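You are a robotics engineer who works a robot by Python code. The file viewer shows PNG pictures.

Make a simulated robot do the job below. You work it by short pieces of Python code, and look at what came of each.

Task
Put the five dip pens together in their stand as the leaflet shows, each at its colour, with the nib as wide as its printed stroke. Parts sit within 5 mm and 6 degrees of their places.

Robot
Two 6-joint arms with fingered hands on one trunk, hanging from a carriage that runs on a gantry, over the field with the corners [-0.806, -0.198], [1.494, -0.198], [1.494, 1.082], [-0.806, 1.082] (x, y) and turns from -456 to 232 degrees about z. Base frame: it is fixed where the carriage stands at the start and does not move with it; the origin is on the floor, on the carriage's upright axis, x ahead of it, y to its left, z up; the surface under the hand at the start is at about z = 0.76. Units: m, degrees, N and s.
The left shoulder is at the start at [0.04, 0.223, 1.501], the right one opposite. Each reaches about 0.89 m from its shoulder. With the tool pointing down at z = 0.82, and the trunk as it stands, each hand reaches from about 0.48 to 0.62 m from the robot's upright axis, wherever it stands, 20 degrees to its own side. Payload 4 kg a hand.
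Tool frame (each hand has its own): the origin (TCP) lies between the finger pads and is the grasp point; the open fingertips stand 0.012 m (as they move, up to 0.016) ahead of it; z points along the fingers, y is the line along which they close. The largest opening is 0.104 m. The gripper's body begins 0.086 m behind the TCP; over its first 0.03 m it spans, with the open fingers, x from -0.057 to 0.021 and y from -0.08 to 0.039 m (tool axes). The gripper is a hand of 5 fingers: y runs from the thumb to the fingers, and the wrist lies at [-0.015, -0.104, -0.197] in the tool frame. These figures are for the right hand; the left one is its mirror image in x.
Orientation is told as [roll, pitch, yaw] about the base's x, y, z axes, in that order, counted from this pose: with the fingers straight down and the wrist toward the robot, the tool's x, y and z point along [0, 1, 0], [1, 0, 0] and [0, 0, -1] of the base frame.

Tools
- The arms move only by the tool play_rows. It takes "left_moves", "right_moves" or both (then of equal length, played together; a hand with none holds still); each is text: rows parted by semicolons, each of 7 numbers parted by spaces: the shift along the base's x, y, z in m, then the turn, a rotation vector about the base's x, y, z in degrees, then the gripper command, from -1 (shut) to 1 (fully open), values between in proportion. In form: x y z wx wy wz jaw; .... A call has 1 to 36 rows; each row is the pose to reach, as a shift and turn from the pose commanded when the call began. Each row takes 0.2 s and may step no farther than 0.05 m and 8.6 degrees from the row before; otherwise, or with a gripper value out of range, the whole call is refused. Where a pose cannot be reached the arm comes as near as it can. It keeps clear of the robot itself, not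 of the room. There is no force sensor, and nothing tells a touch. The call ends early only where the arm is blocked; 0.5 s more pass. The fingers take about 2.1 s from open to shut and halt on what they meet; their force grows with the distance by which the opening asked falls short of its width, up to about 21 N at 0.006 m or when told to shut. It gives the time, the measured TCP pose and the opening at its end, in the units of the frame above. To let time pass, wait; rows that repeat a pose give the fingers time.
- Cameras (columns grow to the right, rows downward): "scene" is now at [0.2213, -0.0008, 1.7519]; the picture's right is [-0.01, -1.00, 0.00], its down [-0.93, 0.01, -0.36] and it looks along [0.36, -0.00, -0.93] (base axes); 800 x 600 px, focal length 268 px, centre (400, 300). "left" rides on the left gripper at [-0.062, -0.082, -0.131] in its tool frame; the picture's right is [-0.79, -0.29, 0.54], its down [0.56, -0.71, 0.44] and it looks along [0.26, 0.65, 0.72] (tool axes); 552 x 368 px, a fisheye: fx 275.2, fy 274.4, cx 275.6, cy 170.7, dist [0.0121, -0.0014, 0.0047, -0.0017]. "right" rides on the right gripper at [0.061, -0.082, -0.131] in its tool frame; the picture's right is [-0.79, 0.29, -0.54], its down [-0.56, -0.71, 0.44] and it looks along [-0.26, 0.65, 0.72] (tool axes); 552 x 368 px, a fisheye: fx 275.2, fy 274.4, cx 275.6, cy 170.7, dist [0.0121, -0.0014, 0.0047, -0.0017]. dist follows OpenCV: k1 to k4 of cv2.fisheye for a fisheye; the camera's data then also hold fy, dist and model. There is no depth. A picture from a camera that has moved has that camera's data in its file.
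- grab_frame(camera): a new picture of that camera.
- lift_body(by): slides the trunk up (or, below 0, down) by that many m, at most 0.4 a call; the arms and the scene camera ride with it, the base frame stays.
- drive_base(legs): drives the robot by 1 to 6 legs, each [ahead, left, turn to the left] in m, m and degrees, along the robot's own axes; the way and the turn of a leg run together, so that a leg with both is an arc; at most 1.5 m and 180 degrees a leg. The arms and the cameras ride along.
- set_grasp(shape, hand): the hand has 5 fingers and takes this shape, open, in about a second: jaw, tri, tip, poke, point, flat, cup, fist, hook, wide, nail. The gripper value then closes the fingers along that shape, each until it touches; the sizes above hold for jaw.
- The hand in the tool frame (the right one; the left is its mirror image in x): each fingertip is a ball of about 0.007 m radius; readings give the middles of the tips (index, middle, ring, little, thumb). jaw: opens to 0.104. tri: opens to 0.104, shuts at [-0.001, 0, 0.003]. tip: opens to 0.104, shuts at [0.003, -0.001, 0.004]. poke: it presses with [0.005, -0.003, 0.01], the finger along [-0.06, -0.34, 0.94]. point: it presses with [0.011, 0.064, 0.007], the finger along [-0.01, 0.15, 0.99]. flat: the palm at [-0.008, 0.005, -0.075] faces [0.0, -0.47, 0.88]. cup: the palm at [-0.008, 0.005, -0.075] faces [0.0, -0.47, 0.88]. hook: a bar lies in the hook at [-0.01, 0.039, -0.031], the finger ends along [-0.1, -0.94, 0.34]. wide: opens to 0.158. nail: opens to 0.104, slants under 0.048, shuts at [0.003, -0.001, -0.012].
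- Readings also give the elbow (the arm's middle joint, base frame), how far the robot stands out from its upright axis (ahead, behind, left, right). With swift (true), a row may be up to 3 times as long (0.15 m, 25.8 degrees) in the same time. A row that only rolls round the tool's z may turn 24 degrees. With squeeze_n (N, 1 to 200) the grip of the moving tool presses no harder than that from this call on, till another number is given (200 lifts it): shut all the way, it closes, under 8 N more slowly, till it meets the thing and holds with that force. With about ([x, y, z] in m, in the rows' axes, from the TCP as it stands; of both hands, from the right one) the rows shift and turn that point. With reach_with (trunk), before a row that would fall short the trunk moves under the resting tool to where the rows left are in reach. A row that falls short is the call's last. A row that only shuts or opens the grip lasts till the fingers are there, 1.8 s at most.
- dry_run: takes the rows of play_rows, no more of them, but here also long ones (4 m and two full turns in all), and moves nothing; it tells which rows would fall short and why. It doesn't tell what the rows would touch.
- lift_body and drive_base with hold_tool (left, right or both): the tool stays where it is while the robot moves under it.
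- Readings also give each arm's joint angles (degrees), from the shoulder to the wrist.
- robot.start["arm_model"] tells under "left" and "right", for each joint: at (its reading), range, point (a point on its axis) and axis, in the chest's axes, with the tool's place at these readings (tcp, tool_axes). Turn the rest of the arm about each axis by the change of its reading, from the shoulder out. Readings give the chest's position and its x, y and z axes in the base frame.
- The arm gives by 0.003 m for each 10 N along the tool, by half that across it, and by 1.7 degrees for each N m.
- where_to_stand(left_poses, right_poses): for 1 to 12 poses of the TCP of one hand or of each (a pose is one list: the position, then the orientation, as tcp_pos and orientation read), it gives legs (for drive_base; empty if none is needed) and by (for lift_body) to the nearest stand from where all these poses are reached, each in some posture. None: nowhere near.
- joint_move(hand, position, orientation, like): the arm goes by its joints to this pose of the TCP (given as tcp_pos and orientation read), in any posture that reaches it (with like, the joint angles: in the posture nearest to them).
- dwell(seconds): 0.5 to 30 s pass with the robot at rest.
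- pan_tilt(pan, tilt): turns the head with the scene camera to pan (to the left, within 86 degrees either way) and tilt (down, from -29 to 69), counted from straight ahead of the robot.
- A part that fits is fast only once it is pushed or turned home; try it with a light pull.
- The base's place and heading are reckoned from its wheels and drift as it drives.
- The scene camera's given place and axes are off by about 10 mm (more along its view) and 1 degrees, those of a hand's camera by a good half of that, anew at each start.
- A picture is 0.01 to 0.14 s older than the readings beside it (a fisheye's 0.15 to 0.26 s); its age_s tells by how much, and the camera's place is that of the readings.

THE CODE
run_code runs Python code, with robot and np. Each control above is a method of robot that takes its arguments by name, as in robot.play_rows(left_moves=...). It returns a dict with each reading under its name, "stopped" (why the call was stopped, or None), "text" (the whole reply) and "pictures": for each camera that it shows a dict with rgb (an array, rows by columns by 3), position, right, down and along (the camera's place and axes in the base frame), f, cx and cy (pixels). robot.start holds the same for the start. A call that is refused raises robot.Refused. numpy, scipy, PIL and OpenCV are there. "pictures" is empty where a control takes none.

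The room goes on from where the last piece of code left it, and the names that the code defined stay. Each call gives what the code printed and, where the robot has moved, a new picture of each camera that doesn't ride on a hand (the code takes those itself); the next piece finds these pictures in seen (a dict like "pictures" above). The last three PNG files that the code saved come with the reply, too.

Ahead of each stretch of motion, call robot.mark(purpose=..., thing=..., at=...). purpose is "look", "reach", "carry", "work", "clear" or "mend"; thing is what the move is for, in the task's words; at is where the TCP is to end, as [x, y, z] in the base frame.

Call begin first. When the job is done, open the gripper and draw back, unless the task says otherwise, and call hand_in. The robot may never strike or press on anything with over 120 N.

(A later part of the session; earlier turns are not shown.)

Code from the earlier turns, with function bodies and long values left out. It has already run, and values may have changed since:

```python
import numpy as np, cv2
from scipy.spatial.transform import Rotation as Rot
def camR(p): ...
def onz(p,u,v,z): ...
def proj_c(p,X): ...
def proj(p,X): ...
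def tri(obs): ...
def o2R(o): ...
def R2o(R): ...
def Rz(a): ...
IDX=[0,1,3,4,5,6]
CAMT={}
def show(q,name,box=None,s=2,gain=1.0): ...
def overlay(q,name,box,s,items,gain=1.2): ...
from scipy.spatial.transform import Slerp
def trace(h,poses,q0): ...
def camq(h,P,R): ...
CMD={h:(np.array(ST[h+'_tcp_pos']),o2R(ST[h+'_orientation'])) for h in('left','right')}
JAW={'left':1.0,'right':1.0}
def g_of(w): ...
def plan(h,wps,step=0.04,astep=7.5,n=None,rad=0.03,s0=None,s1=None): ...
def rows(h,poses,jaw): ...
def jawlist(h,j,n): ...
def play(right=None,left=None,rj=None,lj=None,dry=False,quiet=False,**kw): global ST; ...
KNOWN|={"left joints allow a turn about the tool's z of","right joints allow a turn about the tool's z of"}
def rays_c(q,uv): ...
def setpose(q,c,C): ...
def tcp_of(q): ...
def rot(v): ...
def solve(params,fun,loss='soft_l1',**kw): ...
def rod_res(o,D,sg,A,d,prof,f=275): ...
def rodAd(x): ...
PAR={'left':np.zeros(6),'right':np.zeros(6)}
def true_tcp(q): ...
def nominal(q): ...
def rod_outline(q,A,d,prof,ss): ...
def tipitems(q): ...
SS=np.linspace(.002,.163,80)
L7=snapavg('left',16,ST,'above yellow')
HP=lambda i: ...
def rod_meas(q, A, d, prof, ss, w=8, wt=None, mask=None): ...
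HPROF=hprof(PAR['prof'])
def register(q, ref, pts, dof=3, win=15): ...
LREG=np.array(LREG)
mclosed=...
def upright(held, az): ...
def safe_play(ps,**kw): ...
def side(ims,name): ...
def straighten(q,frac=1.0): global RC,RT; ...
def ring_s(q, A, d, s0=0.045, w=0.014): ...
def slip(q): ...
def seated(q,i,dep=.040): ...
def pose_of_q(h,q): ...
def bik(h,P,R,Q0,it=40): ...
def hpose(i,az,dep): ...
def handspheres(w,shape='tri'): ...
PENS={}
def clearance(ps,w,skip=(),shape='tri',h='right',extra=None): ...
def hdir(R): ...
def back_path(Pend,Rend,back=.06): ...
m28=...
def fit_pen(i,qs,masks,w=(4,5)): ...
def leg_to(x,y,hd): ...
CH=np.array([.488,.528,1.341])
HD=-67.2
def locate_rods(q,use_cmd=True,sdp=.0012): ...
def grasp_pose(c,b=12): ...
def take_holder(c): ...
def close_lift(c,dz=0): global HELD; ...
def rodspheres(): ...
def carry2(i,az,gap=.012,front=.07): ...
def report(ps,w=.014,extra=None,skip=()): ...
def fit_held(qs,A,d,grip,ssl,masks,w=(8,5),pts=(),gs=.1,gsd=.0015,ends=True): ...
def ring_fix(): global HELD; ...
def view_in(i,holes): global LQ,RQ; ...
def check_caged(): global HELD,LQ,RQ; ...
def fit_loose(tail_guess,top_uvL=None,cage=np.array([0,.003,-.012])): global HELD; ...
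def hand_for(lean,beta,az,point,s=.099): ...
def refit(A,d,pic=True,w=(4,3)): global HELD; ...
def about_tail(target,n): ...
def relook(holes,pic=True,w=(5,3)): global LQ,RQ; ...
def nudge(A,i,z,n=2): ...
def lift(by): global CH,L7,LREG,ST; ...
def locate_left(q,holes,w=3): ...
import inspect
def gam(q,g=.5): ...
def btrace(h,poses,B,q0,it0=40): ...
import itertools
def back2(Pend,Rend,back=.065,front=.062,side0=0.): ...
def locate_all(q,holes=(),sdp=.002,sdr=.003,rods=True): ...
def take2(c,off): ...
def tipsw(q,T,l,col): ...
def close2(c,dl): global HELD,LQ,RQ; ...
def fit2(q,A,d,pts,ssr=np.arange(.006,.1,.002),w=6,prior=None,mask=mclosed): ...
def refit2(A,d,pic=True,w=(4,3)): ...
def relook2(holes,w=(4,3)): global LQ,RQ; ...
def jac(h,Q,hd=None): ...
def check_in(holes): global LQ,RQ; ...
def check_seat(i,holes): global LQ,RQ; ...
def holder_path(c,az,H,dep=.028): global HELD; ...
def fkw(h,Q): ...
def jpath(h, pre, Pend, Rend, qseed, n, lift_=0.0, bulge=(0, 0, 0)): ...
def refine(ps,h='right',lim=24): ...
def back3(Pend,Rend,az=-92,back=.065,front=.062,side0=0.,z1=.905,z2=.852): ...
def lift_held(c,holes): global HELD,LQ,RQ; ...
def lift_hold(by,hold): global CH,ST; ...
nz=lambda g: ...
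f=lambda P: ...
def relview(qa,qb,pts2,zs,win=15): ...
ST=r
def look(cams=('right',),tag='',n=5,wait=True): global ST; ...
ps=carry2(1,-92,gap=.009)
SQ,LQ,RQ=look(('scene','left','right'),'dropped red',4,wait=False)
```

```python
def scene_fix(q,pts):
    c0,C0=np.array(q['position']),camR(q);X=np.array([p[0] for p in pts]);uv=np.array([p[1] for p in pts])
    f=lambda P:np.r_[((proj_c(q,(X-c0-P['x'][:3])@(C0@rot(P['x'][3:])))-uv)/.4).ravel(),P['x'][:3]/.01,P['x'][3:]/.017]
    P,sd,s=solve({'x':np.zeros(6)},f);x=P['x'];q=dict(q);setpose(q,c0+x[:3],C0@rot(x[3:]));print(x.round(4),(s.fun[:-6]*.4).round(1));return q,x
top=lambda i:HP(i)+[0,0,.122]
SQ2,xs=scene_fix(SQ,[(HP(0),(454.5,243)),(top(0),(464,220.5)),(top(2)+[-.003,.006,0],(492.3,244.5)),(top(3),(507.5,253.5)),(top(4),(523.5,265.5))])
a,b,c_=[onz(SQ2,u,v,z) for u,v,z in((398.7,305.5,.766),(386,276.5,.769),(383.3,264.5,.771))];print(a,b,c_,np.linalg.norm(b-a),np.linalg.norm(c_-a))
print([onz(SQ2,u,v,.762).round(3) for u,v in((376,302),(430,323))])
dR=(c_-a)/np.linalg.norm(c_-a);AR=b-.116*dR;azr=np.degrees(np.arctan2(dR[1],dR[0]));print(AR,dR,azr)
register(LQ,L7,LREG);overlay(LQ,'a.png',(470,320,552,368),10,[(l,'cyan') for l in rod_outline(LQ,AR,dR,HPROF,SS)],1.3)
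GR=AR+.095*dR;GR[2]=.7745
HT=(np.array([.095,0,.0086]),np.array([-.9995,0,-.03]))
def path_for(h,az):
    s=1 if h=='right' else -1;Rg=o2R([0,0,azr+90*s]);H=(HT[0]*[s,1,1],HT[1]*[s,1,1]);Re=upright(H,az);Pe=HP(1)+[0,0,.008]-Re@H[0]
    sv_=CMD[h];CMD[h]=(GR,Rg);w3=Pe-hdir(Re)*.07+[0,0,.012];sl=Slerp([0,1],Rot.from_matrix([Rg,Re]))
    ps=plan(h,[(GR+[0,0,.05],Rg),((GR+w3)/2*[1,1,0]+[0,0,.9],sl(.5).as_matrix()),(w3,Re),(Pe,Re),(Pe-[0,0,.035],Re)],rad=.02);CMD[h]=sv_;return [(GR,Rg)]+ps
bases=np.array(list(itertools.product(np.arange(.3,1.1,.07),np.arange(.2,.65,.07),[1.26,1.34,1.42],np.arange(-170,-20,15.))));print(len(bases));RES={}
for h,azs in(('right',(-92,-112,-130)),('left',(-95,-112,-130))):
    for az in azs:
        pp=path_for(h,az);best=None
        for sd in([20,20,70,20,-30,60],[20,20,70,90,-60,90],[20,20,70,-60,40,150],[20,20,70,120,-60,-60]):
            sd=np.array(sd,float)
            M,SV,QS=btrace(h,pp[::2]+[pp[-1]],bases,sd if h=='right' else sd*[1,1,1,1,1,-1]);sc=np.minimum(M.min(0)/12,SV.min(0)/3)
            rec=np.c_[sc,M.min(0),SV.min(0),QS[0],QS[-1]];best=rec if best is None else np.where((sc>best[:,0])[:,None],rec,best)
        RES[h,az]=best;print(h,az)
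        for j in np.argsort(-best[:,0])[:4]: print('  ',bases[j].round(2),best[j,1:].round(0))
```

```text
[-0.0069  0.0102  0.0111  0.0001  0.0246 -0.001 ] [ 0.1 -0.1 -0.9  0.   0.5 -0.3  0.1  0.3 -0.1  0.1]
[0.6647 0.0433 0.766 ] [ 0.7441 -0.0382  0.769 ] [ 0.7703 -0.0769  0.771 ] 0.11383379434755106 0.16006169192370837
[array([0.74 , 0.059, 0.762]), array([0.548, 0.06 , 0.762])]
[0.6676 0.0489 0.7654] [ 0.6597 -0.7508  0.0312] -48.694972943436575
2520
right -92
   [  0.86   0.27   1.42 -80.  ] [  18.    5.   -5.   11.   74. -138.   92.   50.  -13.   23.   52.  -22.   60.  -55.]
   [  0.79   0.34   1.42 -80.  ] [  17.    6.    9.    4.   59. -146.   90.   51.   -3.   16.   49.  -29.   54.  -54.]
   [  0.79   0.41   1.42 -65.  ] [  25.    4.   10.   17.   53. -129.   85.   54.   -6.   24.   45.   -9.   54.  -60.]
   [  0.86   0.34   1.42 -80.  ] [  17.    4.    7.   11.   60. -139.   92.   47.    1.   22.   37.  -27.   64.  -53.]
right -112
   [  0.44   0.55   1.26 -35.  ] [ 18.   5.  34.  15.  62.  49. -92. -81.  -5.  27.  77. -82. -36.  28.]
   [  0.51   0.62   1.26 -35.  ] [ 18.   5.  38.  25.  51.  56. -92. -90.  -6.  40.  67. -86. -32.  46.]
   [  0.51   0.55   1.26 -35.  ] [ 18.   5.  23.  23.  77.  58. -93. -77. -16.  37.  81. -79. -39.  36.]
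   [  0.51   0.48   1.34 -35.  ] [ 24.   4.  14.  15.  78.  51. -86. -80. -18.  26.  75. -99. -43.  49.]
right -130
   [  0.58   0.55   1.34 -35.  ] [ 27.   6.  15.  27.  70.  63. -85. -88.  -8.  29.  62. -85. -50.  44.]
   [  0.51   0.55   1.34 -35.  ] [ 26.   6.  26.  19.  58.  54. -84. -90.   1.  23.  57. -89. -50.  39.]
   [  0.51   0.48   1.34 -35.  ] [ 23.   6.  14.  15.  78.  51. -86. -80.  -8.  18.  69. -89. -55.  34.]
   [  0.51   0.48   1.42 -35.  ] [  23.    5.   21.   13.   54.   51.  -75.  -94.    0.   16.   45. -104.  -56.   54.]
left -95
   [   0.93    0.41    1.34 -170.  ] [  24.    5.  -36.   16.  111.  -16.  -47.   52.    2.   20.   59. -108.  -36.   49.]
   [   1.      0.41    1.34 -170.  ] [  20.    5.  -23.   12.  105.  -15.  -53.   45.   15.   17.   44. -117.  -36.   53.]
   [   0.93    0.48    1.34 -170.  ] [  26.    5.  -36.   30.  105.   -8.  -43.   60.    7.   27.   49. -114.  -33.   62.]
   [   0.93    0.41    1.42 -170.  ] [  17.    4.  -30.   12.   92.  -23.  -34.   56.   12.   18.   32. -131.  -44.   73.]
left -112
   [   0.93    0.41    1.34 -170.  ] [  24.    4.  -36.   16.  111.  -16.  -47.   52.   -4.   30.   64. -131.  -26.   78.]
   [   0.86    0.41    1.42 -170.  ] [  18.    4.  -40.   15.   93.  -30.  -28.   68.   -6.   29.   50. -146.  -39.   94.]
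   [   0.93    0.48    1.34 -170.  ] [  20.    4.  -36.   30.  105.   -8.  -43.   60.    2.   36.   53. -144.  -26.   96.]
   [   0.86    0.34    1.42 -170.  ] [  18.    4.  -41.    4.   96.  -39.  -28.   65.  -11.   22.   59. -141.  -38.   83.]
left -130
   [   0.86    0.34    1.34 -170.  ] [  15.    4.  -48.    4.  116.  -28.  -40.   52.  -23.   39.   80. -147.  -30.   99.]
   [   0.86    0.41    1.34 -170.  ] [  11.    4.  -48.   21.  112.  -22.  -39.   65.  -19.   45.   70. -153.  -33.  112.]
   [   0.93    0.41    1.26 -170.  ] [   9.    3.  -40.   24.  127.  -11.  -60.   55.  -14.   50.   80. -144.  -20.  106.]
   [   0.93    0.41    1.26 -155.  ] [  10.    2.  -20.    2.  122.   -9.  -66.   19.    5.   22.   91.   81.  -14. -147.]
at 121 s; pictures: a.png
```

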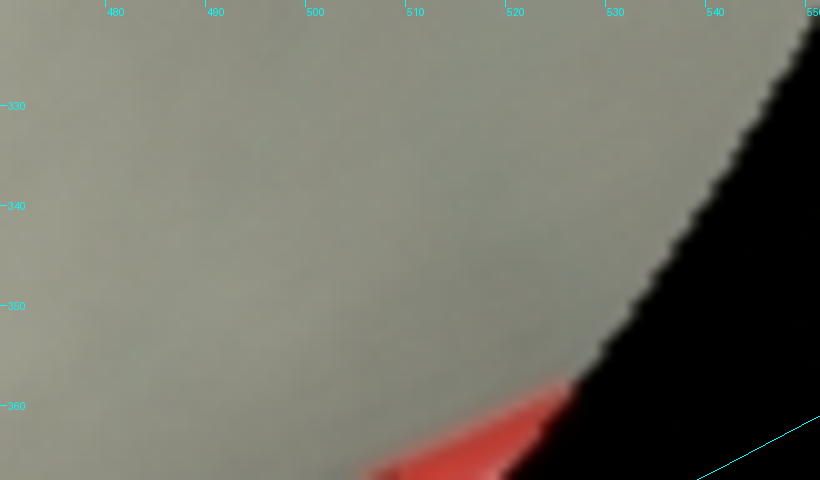

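```python
PL,RL=CMD['left'];cL=PL+RL@CAMT['left'][0];az0=np.degrees(np.arctan2(*(HP(1)-cL)[[1,0]]))
def obsL(c,extra=0,tgt=None):
    tgt=HP(1) if tgt is None else tgt;a=np.degrees(np.arctan2(*(tgt-np.array(c))[[1,0]]));R=Rz(a-az0+extra)@RL;return np.array(c)-R@CAMT['left'][0],R
bases=np.array(list(itertools.product(np.arange(.42,.75,.04),np.arange(.36,.62,.04),[1.30,1.339,1.38],np.arange(-60,-29,5.))));print(len(bases))
qL=np.array(ST['left_joint angles'])[IDX]
cands=[((x,y,.93),e) for x in(.90,.95,1.0) for y in(.04,.10,.16) for e in(0,15)]
ML=np.array([btrace('left',[obsL(c,e)],bases,qL)[0][0] for c,e in cands]).T
for az in(-105,-112,-120):
    pp=path_for('right',az);M,SV,QS=btrace('right',pp[::2]+[pp[-1]],bases,[20,15,70,50,-85,-80]);sc=np.minimum(np.minimum(M.min(0)/14,SV.min(0)/3.2),ML.max(1)/10)
    print(az,clearance(pp[-2:],.022))
    for j in np.argsort(-sc)[:6]: print('  ',bases[j].round(3),M[:,j].min().round(0),SV[:,j].min().round(1),QS[0,j].round(0),QS[-1,j].round(0),[cands[k] for k in np.where(ML[j]>8)[0]][:4])
```

```text
1323
-105 [11. 10.]
   [  0.58    0.44    1.339 -40.   ] 16.0 3.6 [  5.  14.  91.  51. -89. -80.] [ -28.   32.   81. -109.  -40.   63.] [((1.0, 0.16, 0.93), 15)]
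   [  0.5    0.52   1.3  -45.  ] 17.0 3.5 [ 32.   6.  61.  42. -92. -88.] [  -6.   27.   74. -112.  -24.   54.] [((0.9, 0.16, 0.93), 15)]
   [  0.58   0.48   1.3  -40.  ] 15.0 3.5 [  9.  19.  91.  56. -93. -77.] [-28.  39.  83. -99. -38.  59.] [((1.0, 0.16, 0.93), 15)]
   [  0.46   0.44   1.3  -35.  ] 17.0 3.6 [ 16.   8.  85.  44. -91. -73.] [-21.  24.  87. -97. -38.  39.] [((0.9, 0.16, 0.93), 15)]
   [  0.5    0.48   1.3  -45.  ] 15.0 3.3 [ 25.   3.  72.  40. -94. -84.] [ -11.   24.   80. -108.  -26.   48.] [((0.9, 0.16, 0.93), 0), ((0.9, 0.16, 0.93), 15), ((0.95, 0.16, 0.93), 15)]
   [  0.5     0.4     1.339 -35.   ] 15.0 3.5 [  6.   7.  91.  43. -87. -75.] [ -27.   23.   85. -107.  -42.   51.] [((0.95, 0.16, 0.93), 15)]
-112 [8. 6.]
   [  0.5    0.52   1.3  -45.  ] 17.0 4.0 [ 32.   6.  61.  42. -92. -88.] [  -3.   22.   72. -103.  -29.   42.] [((0.9, 0.16, 0.93), 15)]
   [  0.58    0.44    1.339 -40.   ] 16.0 3.8 [  5.  14.  91.  51. -89. -80.] [ -26.   28.   81. -103.  -43.   54.] [((1.0, 0.16, 0.93), 15)]
   [  0.58   0.48   1.3  -40.  ] 15.0 4.1 [  9.  19.  91.  56. -93. -77.] [-24.  34.  84. -92. -41.  48.] [((1.0, 0.16, 0.93), 15)]
   [  0.62   0.44   1.38 -45.  ] 22.0 3.4 [  6.  11.  82.  48. -87. -89.] [ -21.   27.   70. -118.  -40.   68.] [((1.0, 0.16, 0.93), 0), ((1.0, 0.16, 0.93), 15)]
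   [  0.54    0.44    1.339 -40.   ] 19.0 3.5 [ 10.   9.  85.  46. -90. -80.] [ -21.   23.   80. -104.  -41.   49.] [((0.95, 0.16, 0.93), 15)]
   [  0.58   0.56   1.3  -50.  ] 14.0 3.4 [ 35.  10.  55.  45. -94. -95.] [  -0.   29.   66. -115.  -23.   60.] [((0.95, 0.16, 0.93), 15)]
-120 [4. 2.]
   [  0.58    0.44    1.339 -40.   ] 17.0 4.3 [  5.  14.  91.  51. -89. -80.] [-22.  23.  80. -97. -47.  44.] [((1.0, 0.16, 0.93), 15)]
   [  0.58    0.52    1.339 -50.   ] 17.0 3.8 [ 28.   7.  59.  43. -91. -95.] [  -1.   21.   63. -112.  -33.   52.] [((0.95, 0.16, 0.93), 15)]
   [  0.58    0.44    1.339 -45.   ] 16.0 3.7 [ 10.   8.  86.  45. -93. -84.] [ -17.   20.   78. -102.  -42.   44.] [((0.95, 0.1, 0.93), 15), ((1.0, 0.16, 0.93), 0), ((1.0, 0.16, 0.93), 15)]
   [  0.54    0.48    1.339 -45.   ] 16.0 4.2 [ 21.   6.  71.  43. -90. -88.] [  -7.   18.   70. -104.  -39.   43.] [((0.95, 0.16, 0.93), 15)]
   [  0.62    0.52    1.339 -50.   ] 16.0 3.8 [ 23.  11.  66.  47. -93. -95.] [  -5.   25.   65. -110.  -33.   56.] [((1.0, 0.16, 0.93), 15)]
   [  0.5    0.52   1.3  -45.  ] 16.0 4.5 [ 32.   6.  61.  42. -92. -88.] [  0.  17.  70. -98. -36.  33.] [((0.9, 0.16, 0.93), 15)]
at 121 s; pictures: none, as the robot has not moved
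```

```python
def base_pose(): x,y,h=ST['robot x, y, heading'];return np.array([x,y,0]),h
def ride(p,b0,b1):
    Q=Rz(b1[1]-b0[1]);return b1[0]+Q@(p[0]-b0[0]),Q@p[1]
def hands_gap(pr,pl,wr=.026,wl=.104):
    S=handspheres(wr);Sl=np.vstack([handspheres(wl),[[-.03,.06,0,.01],[-.055,.055,-.018,.01],[-.05,.05,-.05,.012]]]);Sl[:,0]*=-1
    X=pr[0]+S[:,:3]@pr[1].T;Y=pl[0]+Sl[:,:3]@pl[1].T;return round(1000*(np.linalg.norm(X[:,None]-Y[None],axis=2)-S[:,3:]-Sl[:,3]).min())
NB=(np.array([.53,.49,0]),-44.);b0=base_pose()
P0,R0_=CMD['right'];pre=[(P0-hdir(R0_)*s+[0,0,z],R0_) for s,z in((.012,0),(.04,.0),(.075,.0),(.095,.0))]
sw=[ride(pre[-1],b0,(b0[0]+(NB[0]-b0[0])*t,b0[1]+(NB[1]-b0[1])*t)) for t in np.linspace(0,1,9)];print(clearance(pre,.02),clearance(sw,.026),sw[-1][0],R2o(sw[-1][1]))
Lr=ride(CMD['left'],b0,NB);print(Lr[0]);Lo=obsL((.93,.17,.93),15);print(Lo[0],R2o(Lo[1]))
Rg=o2R([0,0,azr+90]);sv_=dict(CMD);CH0,HD0=CH.copy(),HD;CMD['right']=sw[-1];CMD['left']=Lr;CH=np.r_[NB[0][:2],CH[2]];HD=NB[1]
pr=plan('right',[(GR+[0,0,.085],Slerp([0,1],Rot.from_matrix([sw[-1][1],Rg]))(.92).as_matrix()),(GR+[0,0,.05],Rg)]);pl=plan('left',[Lo],n=len(pr))
qr=trace('right',pre[-1:],ST['right_joint angles']) 
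CH,HD=CH0,HD0;qr=trace('right',pre,ST['right_joint angles'])[-1,:6];CH=np.r_[NB[0][:2],CH[2]];HD=NB[1]
q7=lambda q:np.insert(q,2,0)
T=trace('right',pr+path_for('right',-106),q7(qr));print(T.round(0)[::2]);print(T[:,7].min(),T[:,8].min());print(trace('left',pl,ST['left_joint angles']).round(0)[-1])
print([hands_gap(a,b) for a,b in zip(pr,pl)],hands_gap((GR,Rg),Lo),clearance(pr+path_for('right',-106),.009))
cq=camq('left',*Lo);print(proj(cq,np.array([HP(1),HP(4),top(0),GR,AR])))
CMD.update(sv_);CH,HD=CH0,HD0
```

```text
[16. 24. 47. 64.] [ 63.  83.  92. 101. 121. 148. 179. 212. 232.] [ 0.8085 -0.0903  0.9147] [-72.3819  -0.6384  20.8973]
[0.973  0.0169 0.9028]
[ 0.9045 -0.0003  0.9183] [   4.5561  -53.1566 -122.4977]
[[   1.   -6.   99.   24.  -31. -108.    0.    8.    6.   -1.]
 [   2.   -3.  103.   22.  -46.  -99.    0.   11.    8.   -1.]
 [   5.    0.  105.   25.  -62.  -91.    0.   17.    9.   -1.]
 [   8.    4.  103.   31.  -76.  -85.    0.   22.    9.   -1.]
 [  13.    7.   99.   38.  -87.  -81.    0.   27.   10.   -1.]
 [  18.    9.   90.   44.  -96.  -78.    0.   19.   11.   -1.]
 [  21.    8.   79.   45.  -96.  -81.    0.   19.   10.   -1.]
 [  22.    8.   72.   44.  -92.  -86.    0.   23.    9.   -1.]
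 [  16.    9.   89.   42.  -93.  -79.    0.   22.   11.   -1.]
 [   7.   11.  103.   35.  -86.  -76.    0.   29.    9.   -1.]
 [  -1.   12.  113.   26.  -75.  -73.    0.   31.    8.   -1.]
 [  -9.   11.  118.   14.  -63.  -71.    0.   26.    8.   -1.]
 [ -15.   10.  117.   -1.  -46.  -66.    0.   27.    9.   -1.]
 [ -19.   10.  109.  -27.  -26.  -44.    0.   31.    4.   -1.]
 [ -21.   19.   96.  -85.  -23.   21.    0.   42.    3.   -1.]
 [ -18.   25.   85. -104.  -30.   45.    0.   48.    5.   -1.]
 [ -13.   28.   74. -114.  -30.   59.    0.   50.    5.   -1.]]
7.906271137352023 2.212782852704522
[  40.   -9.   40.   87.  -68. -103.    0.   13.    3.    1.]
[100, 100, 100, 101, 102, 104, 106, 102, 99, 95, 93, 95, 96] 117 [231. 228. 224. 219. 213. 206. 198. 189. 178. 167. 153. 136. 128. 108. 113. 125. 139. 154. 168. 177. 167. 154. 143. 131. 120. 110. 102.  92.  83.  67.  39.  19.  16.  14.]
[[456.3385 143.924 ]
 [504.7812  99.083 ]
 [400.2826 108.7147]
 [493.3315 223.9576]
 [569.443  183.1502]]
at 121 s; pictures: none, as the robot has not moved
```

```python
def drive_to(x,y,hd,hold=None):
    global ST,CH,HD
    b0=base_pose();kw={'hold_tool':hold} if hold else {}
    r=robot.drive_base(legs=[leg_to(x,y,hd)],**kw);ST=r;b1=base_pose();print(r['stopped'],r['robot x, y, heading'],r['chest position'],[l for l in r['text'].split('\n') if l.split(':')[0] not in KNOWN])
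    for h in CMD:
        if hold not in(h,'both'): CMD[h]=ride(CMD[h],b0,b1)
        print(h,((np.array(r[h+'_tcp_pos'])-CMD[h][0])*1000).round(1),np.degrees(Rot.from_matrix(o2R(r[h+'_orientation'])@CMD[h][1].T).as_rotvec()).round(2))
    CH=np.r_[b1[0][:2],r['chest position'][2]];HD=b1[1]
def both_play(pr,pl,**kw):
    a={}
    n=max(len(pr),len(pl));pr=list(pr)+[pr[-1]]*(n-len(pr));pl=list(pl)+[pl[-1]]*(n-len(pl))
    d=robot.dry_run(right_moves=rows('right',pr,jawlist('right',kw.get('rj'),n)),left_moves=rows('left',pl,jawlist('left',kw.get('lj'),n)))
    if 'every row is in reach' not in d['text'] or 'short' in d['text']: print('DRY',d['text']);raise RuntimeError('not in reach')
    return play(pr,pl,**kw)
robot.mark(purpose="mend",thing="red pen holder",at=list(GR))
safe_play(pre,rj=[g_of(w) for w in(.006,.014,.022,.026)],quiet=True)
drive_to(.53,.49,-44)
pr=plan('right',[(GR+[0,0,.085],Slerp([0,1],Rot.from_matrix([CMD['right'][1],Rg]))(.92).as_matrix()),(GR+[0,0,.05],Rg)]);pl=plan('left',[Lo],n=len(pr))
both_play(pr,pl)
RQ,LQ,SQ=look(('right','left','scene'),'above dropped red',8);nominal(RQ);nominal(LQ)
overlay(RQ,'a.png',(0,0,552,368),2.3,[(l,'cyan') for l in rod_outline(RQ,AR,dR,HPROF,SS)]+tipitems(RQ),1.2)
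overlay(LQ,'b.png',(330,30,552,290),4,[(l,'cyan') for l in rod_outline(LQ,AR,dR,HPROF,SS)]+sum([seated(LQ,i) for i in PENS],[]),1.3)
```

```text
None [0.5312, 0.4942, -45.1] [0.5305, 0.4925, 1.3391] []
left [ 0.9 -3.  -2.5] [-0.22 -0.21  0.16]
right [ 1.4 -1.  -0.4] [0.25 0.13 0.21]
right n 13 t 127.4 pos [0.7321, -0.0247, 0.8248] err mm [ 1.8 -2.2  0.3] deg [ 0.42 -0.03 -0.1 ] w 0.0252 q [23.2, 7.2, 0.0, 76.3, 44.3, -96.5, -82.4] chest [0.5306, 0.4923, 1.3391]
left n 13 t 127.4 pos [0.9054, -0.0037, 0.9156] err mm [ 0.9 -3.4 -2.7] deg [-0.44 -0.24  0.39] w 0.1037 q [39.9, -8.4, 0.0, 39.2, 88.3, -67.4, -104.7] chest [0.5306, 0.4923, 1.3391]
at 128 s; pictures: scene, a.png, b.png
```

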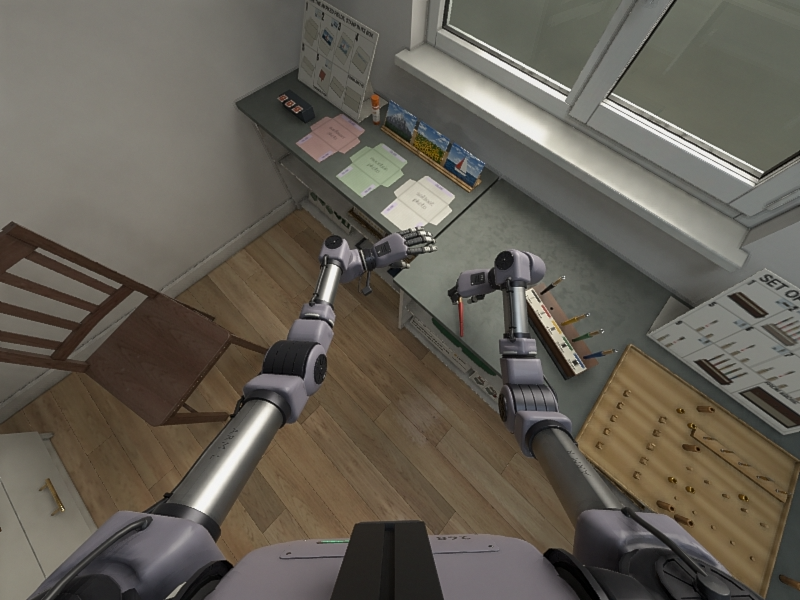

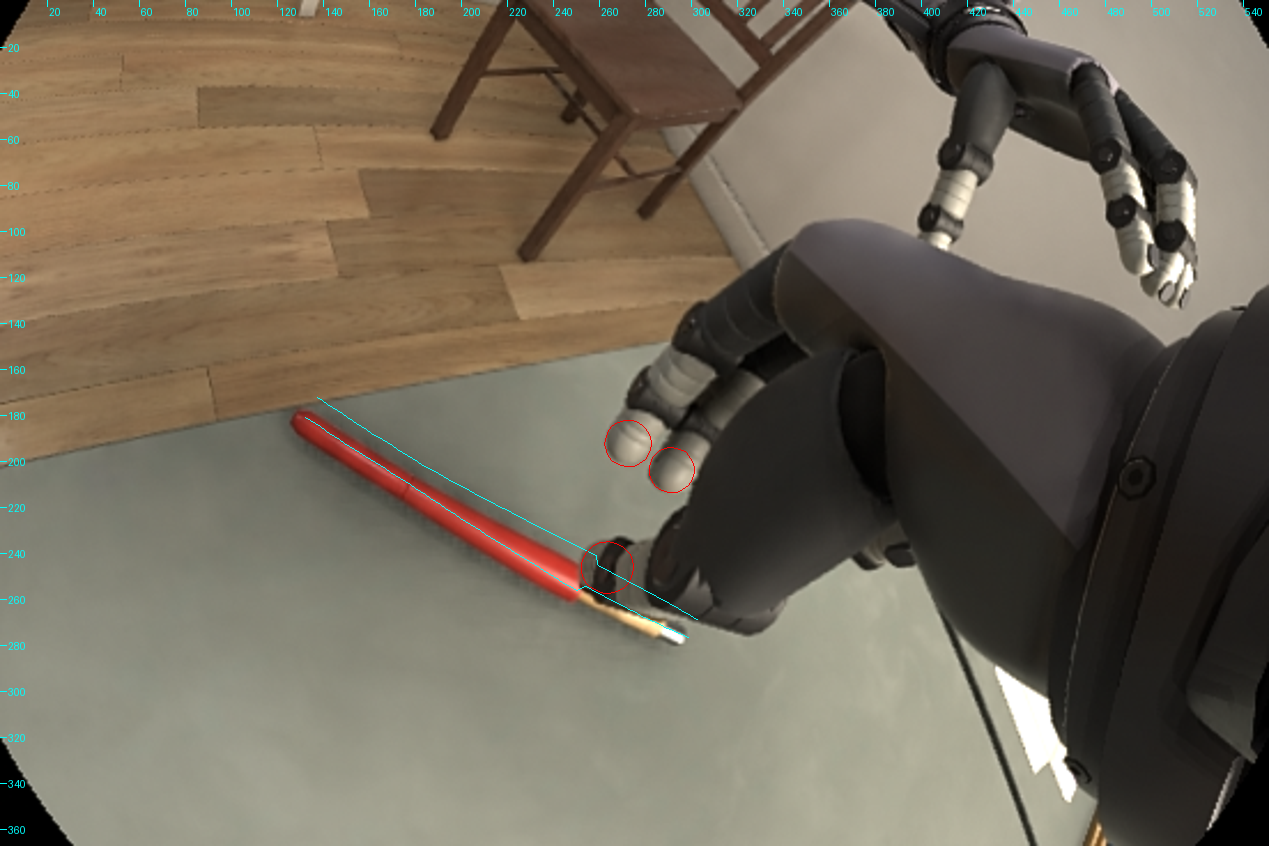

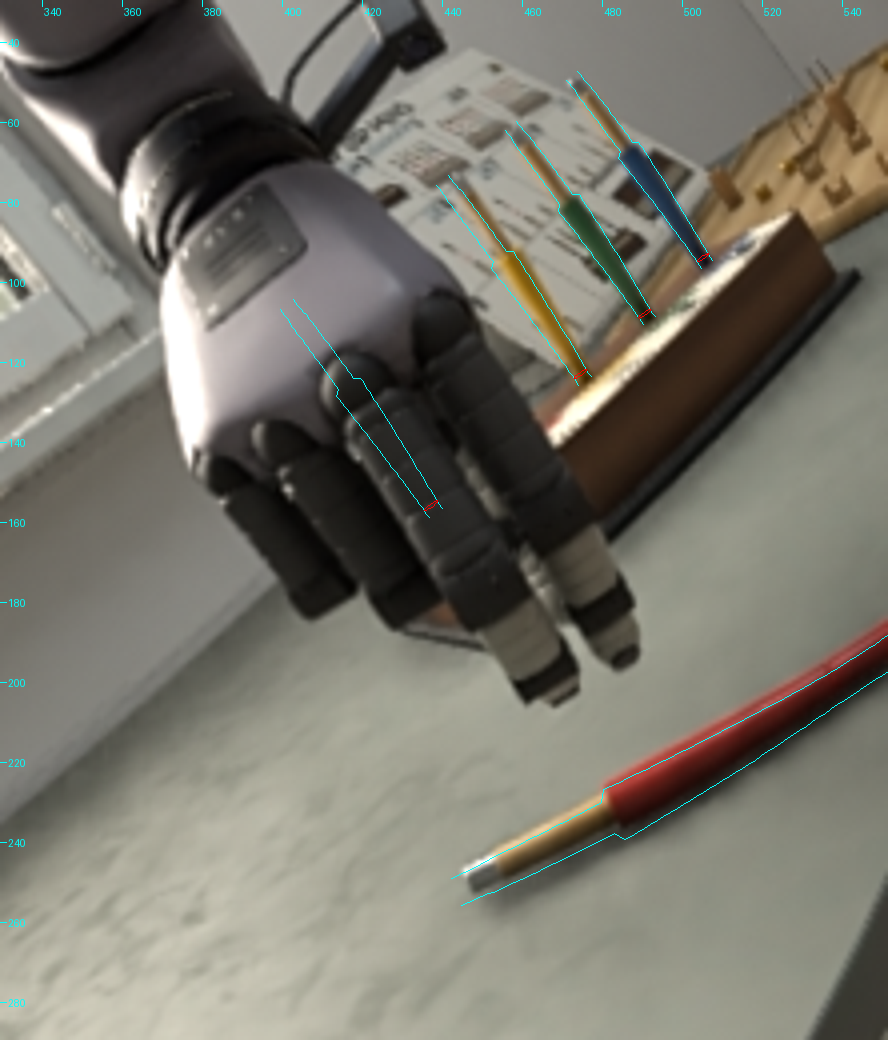

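```python
def fit_rod(qs,A,d,ssl,masks,w=(10,5),pts=()):
    b1=np.cross(d,[.3,.5,.8]);b1/=np.linalg.norm(b1);b2=np.cross(d,b1);A0,d0=A.copy(),d.copy()
    def mod(x): dd=d0+x[3]*b1+x[4]*b2;return A0+x[:3],dd/np.linalg.norm(dd)
    x=np.zeros(5)
    for itn in range(3):
        A,d=mod(x);E=[rod_meas(q,A,d,HPROF,s_,w=ww if itn==0 else 2,wt=4,mask=m) for q,s_,m,ww in zip(qs,ssl,masks,w)]
        s_,v=ring_s(qs[0],A,d,w=.01);rp=[(qs[0],.0448,proj(qs[0],A+s_*d)[0])] if itn else []
        def f(P):
            A,d=mod(P['x']);r=[rod_res(q['position'],rays_c(q,e[:,:2])@camR(q).T,e[:,2],A,d,HPROF)/.5 for q,e in zip(qs,E) if len(e)]
            r+=[(proj(q,A+s*d)[0]-uv)/.3 for q,s,uv in list(pts)+rp];return np.concatenate(r+[P['x'][3:]/.15,P['x'][:3]/.01])
        P,sd,s=solve({'x':x},f);x=P['x']
    print('edges',[len(e) for e in E],'res',np.std(s.fun).round(2),'ring',round(float(v),2));return mod(x)
A1,d1=fit_rod([RQ,LQ],AR+[-.004,-.005,0],dR,[np.r_[np.arange(.006,.108,.002),np.arange(.135,.16,.003)],np.r_[np.arange(.05,.112,.002),np.arange(.12,.16,.002)]],[m28,None],w=(7,4))
print(A1,d1,np.degrees(np.arctan2(d1[1],d1[0])),'table under tail',A1[2]+.003*d1[2]-.0039,'under shoulder',A1[2]+.115*d1[2]-.0074)
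side([overlay(RQ,None,(110,160,320,300),3.6,[(l,'cyan') for l in rod_outline(RQ,A1,d1,HPROF,SS)]+tipitems(RQ),1.2),overlay(LQ,None,(432,160,552,270),5.5,[(l,'cyan') for l in rod_outline(LQ,A1,d1,HPROF,SS)]+tipsw(RQ,true_tcp(RQ),LQ,'lime'),1.3)],'a.png')
```

```text
edges [102, 83] res 0.73 ring -0.55
[0.6621 0.0454 0.7656] [ 0.6659 -0.7457  0.0221] -48.23794689408355 table under tail 0.7617735912612933 under shoulder 0.760744957823096
at 128 s; pictures: a.png
```

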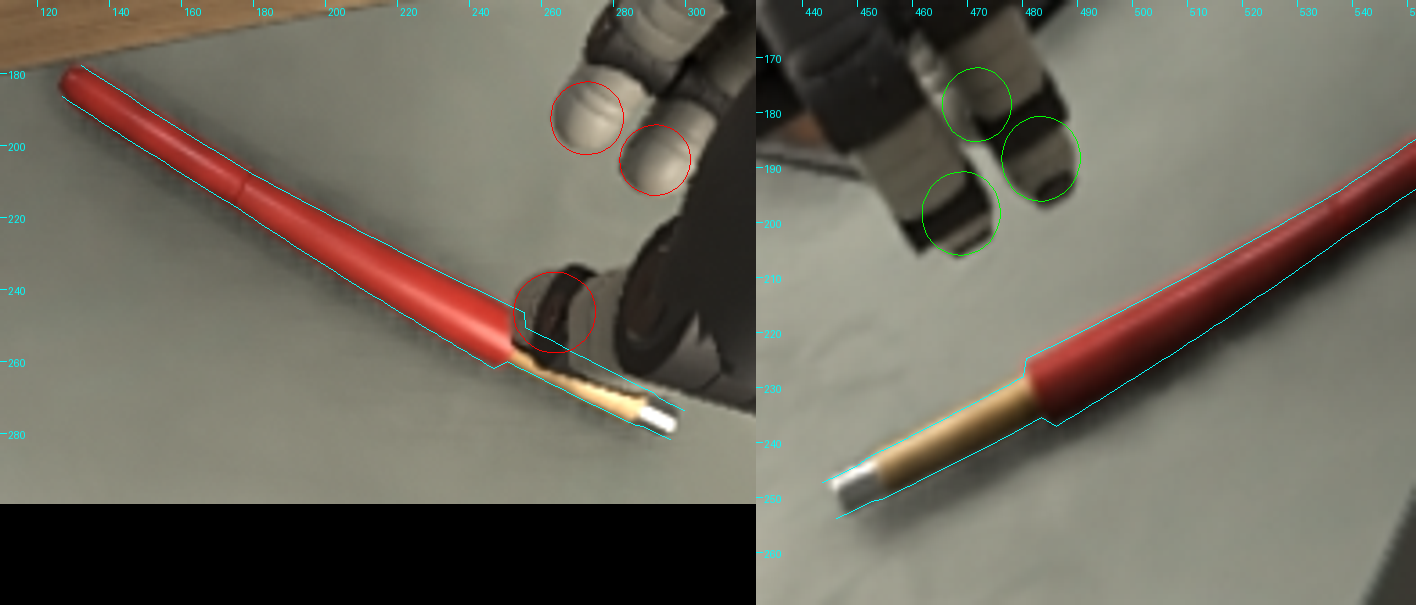

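```python
azr=np.degrees(np.arctan2(d1[1],d1[0]));Rg=o2R([0,0,azr+90]);GR=A1+.095*d1+Rg[:,1]*.0005;GR[2]=.7612+.0125
eo=true_tcp(RQ)[0]-CMD['right'][0];Rc=(true_tcp(RQ)[1]@CMD['right'][1].T).T@Rg
safe_play(plan('right',[(GR-eo+[0,0,.024],Rc),(GR-eo+[0,0,.0025],Rc)],step=.02,s1=.2,rad=.01))
RQ,LQ=look(('right','left'),'at dropped red',8);nominal(RQ);nominal(LQ)
A2,d2=fit_rod([RQ,LQ],A1,d1,[np.r_[np.arange(.006,.1,.002),np.arange(.145,.16,.003)],np.r_[np.arange(.03,.07,.002),np.arange(.125,.16,.002)]],[m28,None],w=(4,3))
P,R=true_tcp(RQ);print('rod in tool',(R.T@(A2+.095*d2-P)*1000).round(1),R.T@d2,(A2-A1)*1000,(np.array(ST['right_fingertips'])[[0,1,4]]*1000).round(1).tolist())
side([overlay(RQ,None,(130,130,360,290),3.3,[(l,'cyan') for l in rod_outline(RQ,A2,d2,HPROF,SS)]+tipitems(RQ),1.2),overlay(LQ,None,(442,170,552,270),6.3,[(l,'cyan') for l in rod_outline(LQ,A2,d2,HPROF,SS)]+tipsw(RQ,true_tcp(RQ),LQ,'lime'),1.6)],'a.png')
```

```text
right n 5 t 129.3 pos [0.7241, -0.0254, 0.7769] err mm [ 0.3 -2.4  1. ] deg [ 0.21  0.06 -0.17] w 0.0252 q [23.8, 6.9, 0.0, 66.9, 43.1, -90.4, -89.0] chest [0.5306, 0.4924, 1.3391]
edges [70, 54] res 0.91 ring -0.7
rod in tool [-1.6  0.8 11.3] [-0.9982 -0.0236 -0.0536] [ 2.238   1.0481 -5.2573] [[6.9, 19.2, 3.6], [-9.9, 20.1, 3.9], [0.0, -20.4, 2.9]]
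at 130 s; pictures: scene, a.png
```

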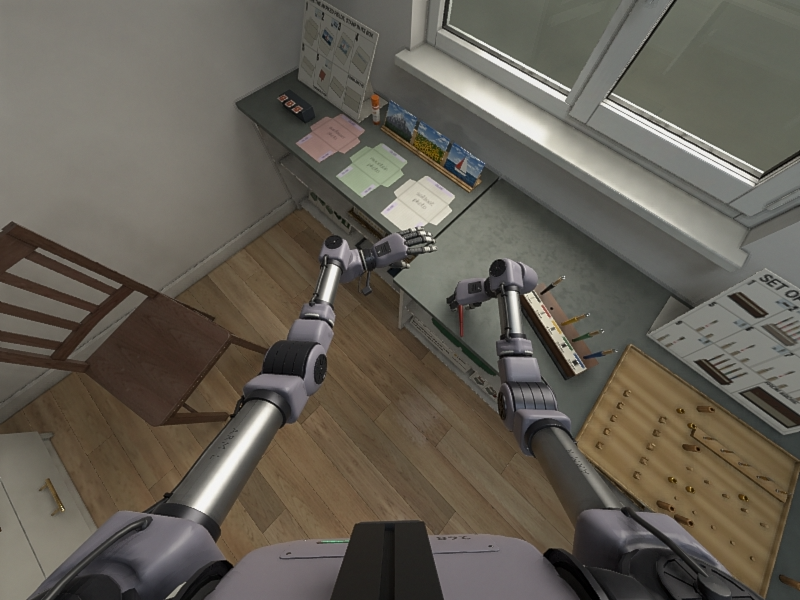

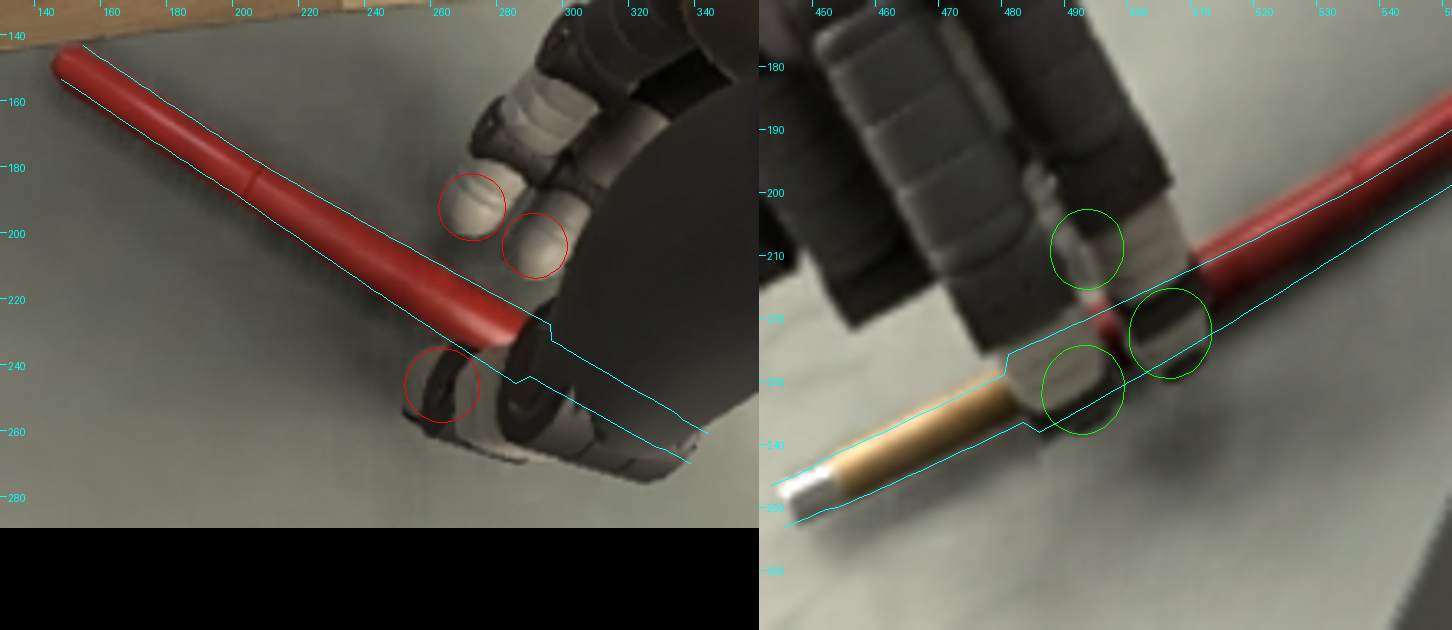

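```python
PAR['nred_old']=PAR['nred'];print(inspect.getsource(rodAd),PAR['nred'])
P,R=true_tcp(RQ);print('rod in tool (reading)',(R.T@(A1+.095*d1-P)*1000).round(1),R.T@d1)
def cam_vs_rod(q,A,d,ss_,sdp=.0012):
    P0,R0_=tcp_of(q);h=q['cam'];x=np.zeros(6)
    def cam(x): R=rot(x[3:])@R0_;return P0+x[:3]+R@CAMT[h][0],R@CAMT[h][1]
    for itn in range(2):
        setpose(q,*cam(x));e=rod_meas(q,A,d,HPROF,ss_,w=4,wt=3,mask=m28);D=rays_c(q,e[:,:2]);s_,v=ring_s(q,A,d,w=.008);uv=proj(q,A+s_*d)[0]
        def f(P):
            c,C_=cam(P['x']);return np.r_[rod_res(c,D@C_.T,e[:,2],A,d,HPROF)/1.0,(proj_c(q,(A+.0448*d-c)@C_)[0]-uv)/.4,P['x'][:3]/sdp,P['x'][3:]/.002]
        x=solve({'x':x},f)[0]['x']
    setpose(q,*cam(x));q['T']=true_tcp(q);print((x[:3]*1000).round(1),np.degrees(x[3:]).round(2))
cam_vs_rod(RQ,A1,d1,np.arange(.006,.1,.002));P,R=RQ['T'];print('rod in tool (seen)',(R.T@(A1+.095*d1-P)*1000).round(1),R.T@d1,P)
side([overlay(RQ,None,(130,130,360,290),3.3,[(l,'cyan') for l in rod_outline(RQ,A1,d1,HPROF,SS)]+tipitems(RQ),1.2),overlay(gam(LQ,.7),None,(472,195,532,255),11,[(l,'cyan') for l in rod_outline(LQ,A1,d1,HPROF,SS)]+tipsw(RQ,RQ['T'],LQ,'lime'),1.5)],'a.png')
```

```text
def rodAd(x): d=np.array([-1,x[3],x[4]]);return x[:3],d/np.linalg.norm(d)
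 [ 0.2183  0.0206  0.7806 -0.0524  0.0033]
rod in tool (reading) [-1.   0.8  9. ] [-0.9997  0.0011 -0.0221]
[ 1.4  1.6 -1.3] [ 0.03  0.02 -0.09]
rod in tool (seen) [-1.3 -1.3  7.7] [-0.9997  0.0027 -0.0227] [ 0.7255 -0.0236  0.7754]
at 130 s; pictures: a.png
```

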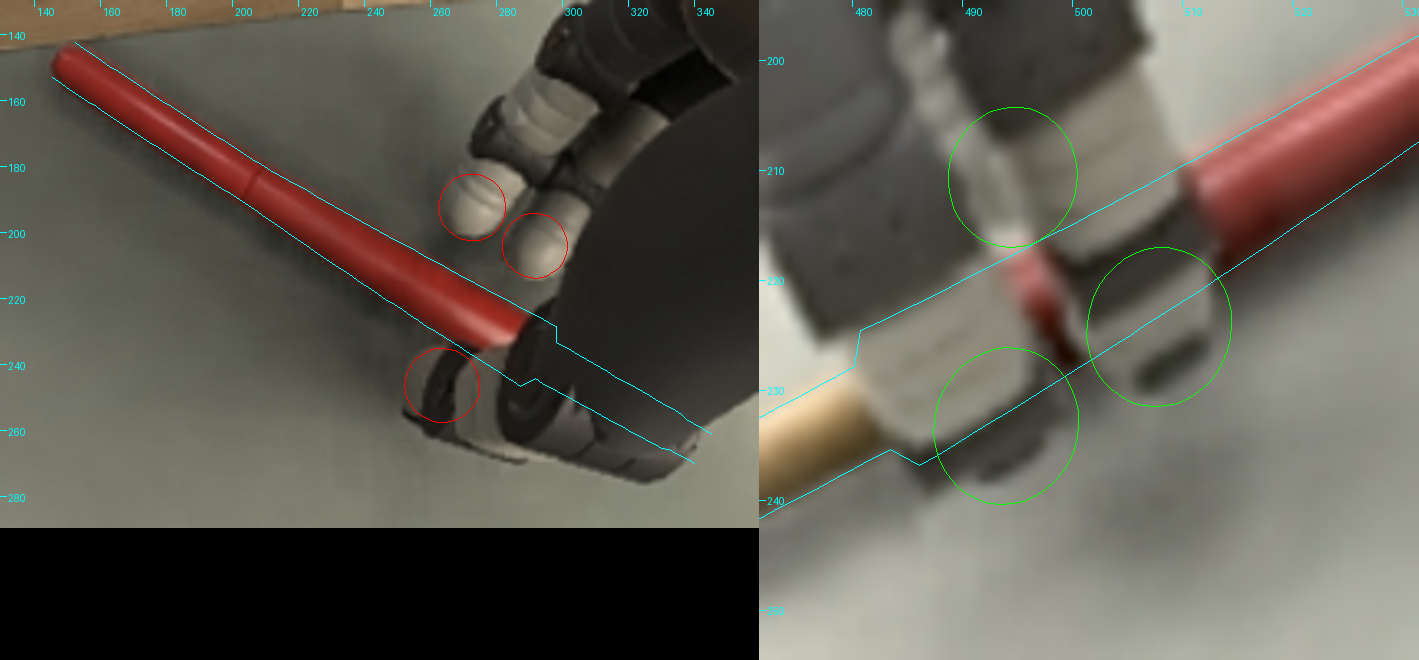

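```python
P0,Rc=CMD['right'];P0=P0+[0,0,-.0029]-Rc[:,1]*.0003
tipsmm=lambda:(np.array(ST['right_fingertips'])[[0,1,4]]*1000).round(1).tolist()
play([(P0,Rc)]*2,rj=[JAW['right'],-1],squeeze_n=9);print(tipsmm())
q0,l0=look(('right','left'),'closed red 2',4,wait=False)
side([overlay(q0,None,(130,130,360,290),3.3,[(l,'cyan') for l in rod_outline(RQ,A1,d1,HPROF,SS)]+tipitems(q0),1.3),overlay(gam(l0,.7),None,(462,185,552,255),7.5,[(l,'cyan') for l in rod_outline(LQ,A1,d1,HPROF,SS)],1.5)],'b.png')
if ST['right_gripper_width']>.0055:
    play([(P0+[0,0,z],Rc) for z in(.004,.010)]);print(tipsmm())
    RQ,LQ=look(('right','left'),'lifted red 2',6);nominal(RQ);nominal(LQ);print(tipsmm(),ST['right_gripper_width'])
    side([overlay(RQ,None,(130,130,360,290),3.3,[(l,'cyan') for l in rod_outline(RQ,A1+[0,0,.01],d1,HPROF,SS)]+tipitems(RQ),1.3),overlay(gam(LQ,.7),None,(432,165,552,255),5.8,[(l,'cyan') for l in rod_outline(LQ,A1+[0,0,.01],d1,HPROF,SS)],1.5)],'a.png')
```

```text
right n 2 t 131.2 pos [0.7236, -0.0251, 0.7739] err mm [ 0.1 -1.9  0.9] deg [ 0.21  0.06 -0.17] w 0.0086 q [23.9, 6.8, 0.0, 66.0, 43.0, -89.8, -89.5] chest [0.5306, 0.4923, 1.3391]
[[5.6, 11.4, 3.9], [-10.2, 12.1, 4.2], [-0.3, -11.0, 2.5]]
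right n 2 t 132.0 pos [0.7241, -0.0255, 0.7841] err mm [ 0.6 -2.3  1.1] deg [ 0.21  0.06 -0.17] w 0.0072 q [23.4, 7.0, 0.0, 68.5, 43.2, -91.2, -88.1] chest [0.5306, 0.4924, 1.3391]
[[5.6, 11.4, 3.9], [-10.2, 12.1, 4.2], [-0.3, -11.0, 2.5]]
[[5.6, 11.4, 3.9], [-10.2, 12.1, 4.2], [-0.3, -11.0, 2.5]] 0.0072
at 132 s; pictures: scene, b.png, a.png
```

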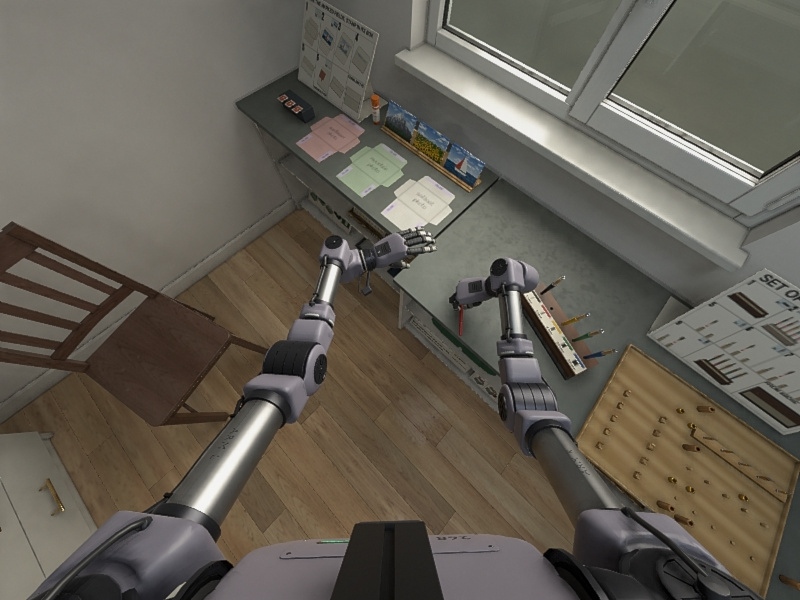

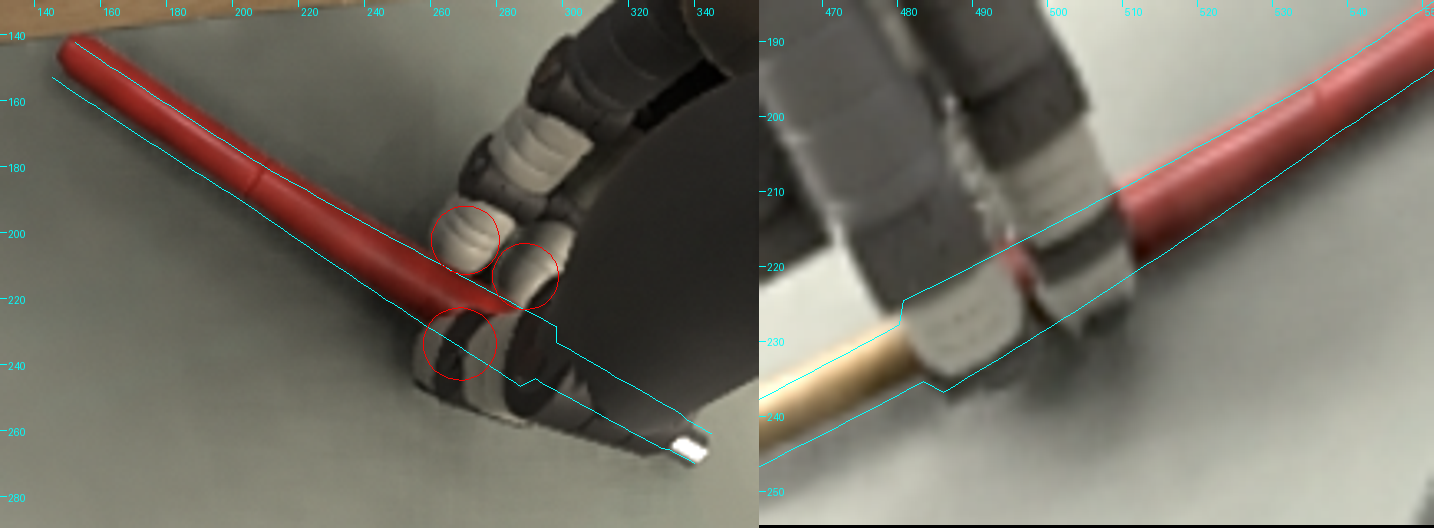

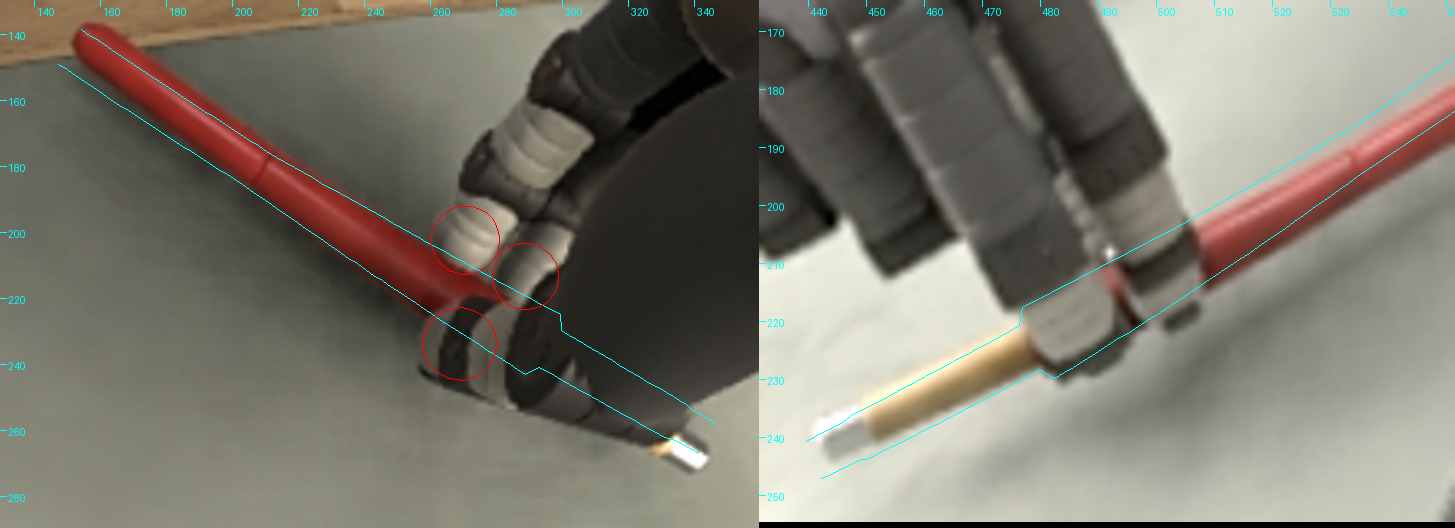

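```python
def meas_held(A,d,w=(6,6)):
    A,d=fit_rod([RQ,LQ],A,d,[np.r_[np.arange(.006,.09,.002)],np.r_[np.arange(.03,.07,.002),np.arange(.125,.16,.002)]],[mclosed,None],w=w)
    P,R=true_tcp(RQ);H=(R.T@(A-P),R.T@d);s0=-H[0][0]/H[1][0];print('at fingers s',s0.round(4),((H[0]+s0*H[1])*1000).round(1),'beta',np.degrees(np.arctan2(-H[1][2],-H[1][0])).round(1),'side',np.degrees(H[1][1]).round(1),'tail z',A[2].round(4));return A,d,H
Xs,res=tri([(RQ,338,267.5),(LQ,445.5,239.5)]);Xr,res2=tri([(RQ,208,181),(LQ,534,192.5)]);print(Xs,res,Xr,res2,np.linalg.norm(Xs-Xr));dd=(Xs-Xr)/np.linalg.norm(Xs-Xr)
A3,d3,H3=meas_held(Xr-.0448*dd,dd,w=(3,2));RQa,LQa=RQ,LQ
ST=robot.dwell(seconds=1.0);ST['settled']=True
RQ,LQ=look(('right','left'),'lifted red 2b',6);nominal(RQ);nominal(LQ);print(tipsmm(),ST['right_gripper_width'])
A4,d4,H4=meas_held(A3,d3,w=(3,2))
side([overlay(RQ,None,(130,120,360,290),3.3,[(l,'cyan') for l in rod_outline(RQ,A3,d3,HPROF,SS)]+tipitems(RQ),1.3),overlay(gam(LQ,.7),None,(432,165,552,255),5.8,[(l,'cyan') for l in rod_outline(LQ,A3,d3,HPROF,SS)],1.3)],'a.png')
side([overlay(x,None,(245,180,315,260),7,[],1.7) for x in(q0,RQa,RQ)],'b.png')
```

```text
[ 0.7626 -0.0766  0.7786] [array([-0.7, -0.3]), array([-0.5, -0.1])] [0.6933 0.0117 0.7754] [array([0.5, 0.4]), array([ 0.3, -0.2])] 0.112315787391828
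edges [64, 72] res 0.6 ring -0.74
at fingers s 0.0933 [ 0.  -0.2  7.9] beta 2.0 side -4.3 tail z 0.773
[[5.6, 11.4, 3.9], [-10.2, 12.1, 4.2], [-0.3, -11.0, 2.5]] 0.0072
edges [66, 72] res 0.59 ring -0.74
at fingers s 0.0933 [ 0.  -0.1  7.8] beta 2.1 side -4.2 tail z 0.773
at 133 s; pictures: scene, a.png, b.png
```

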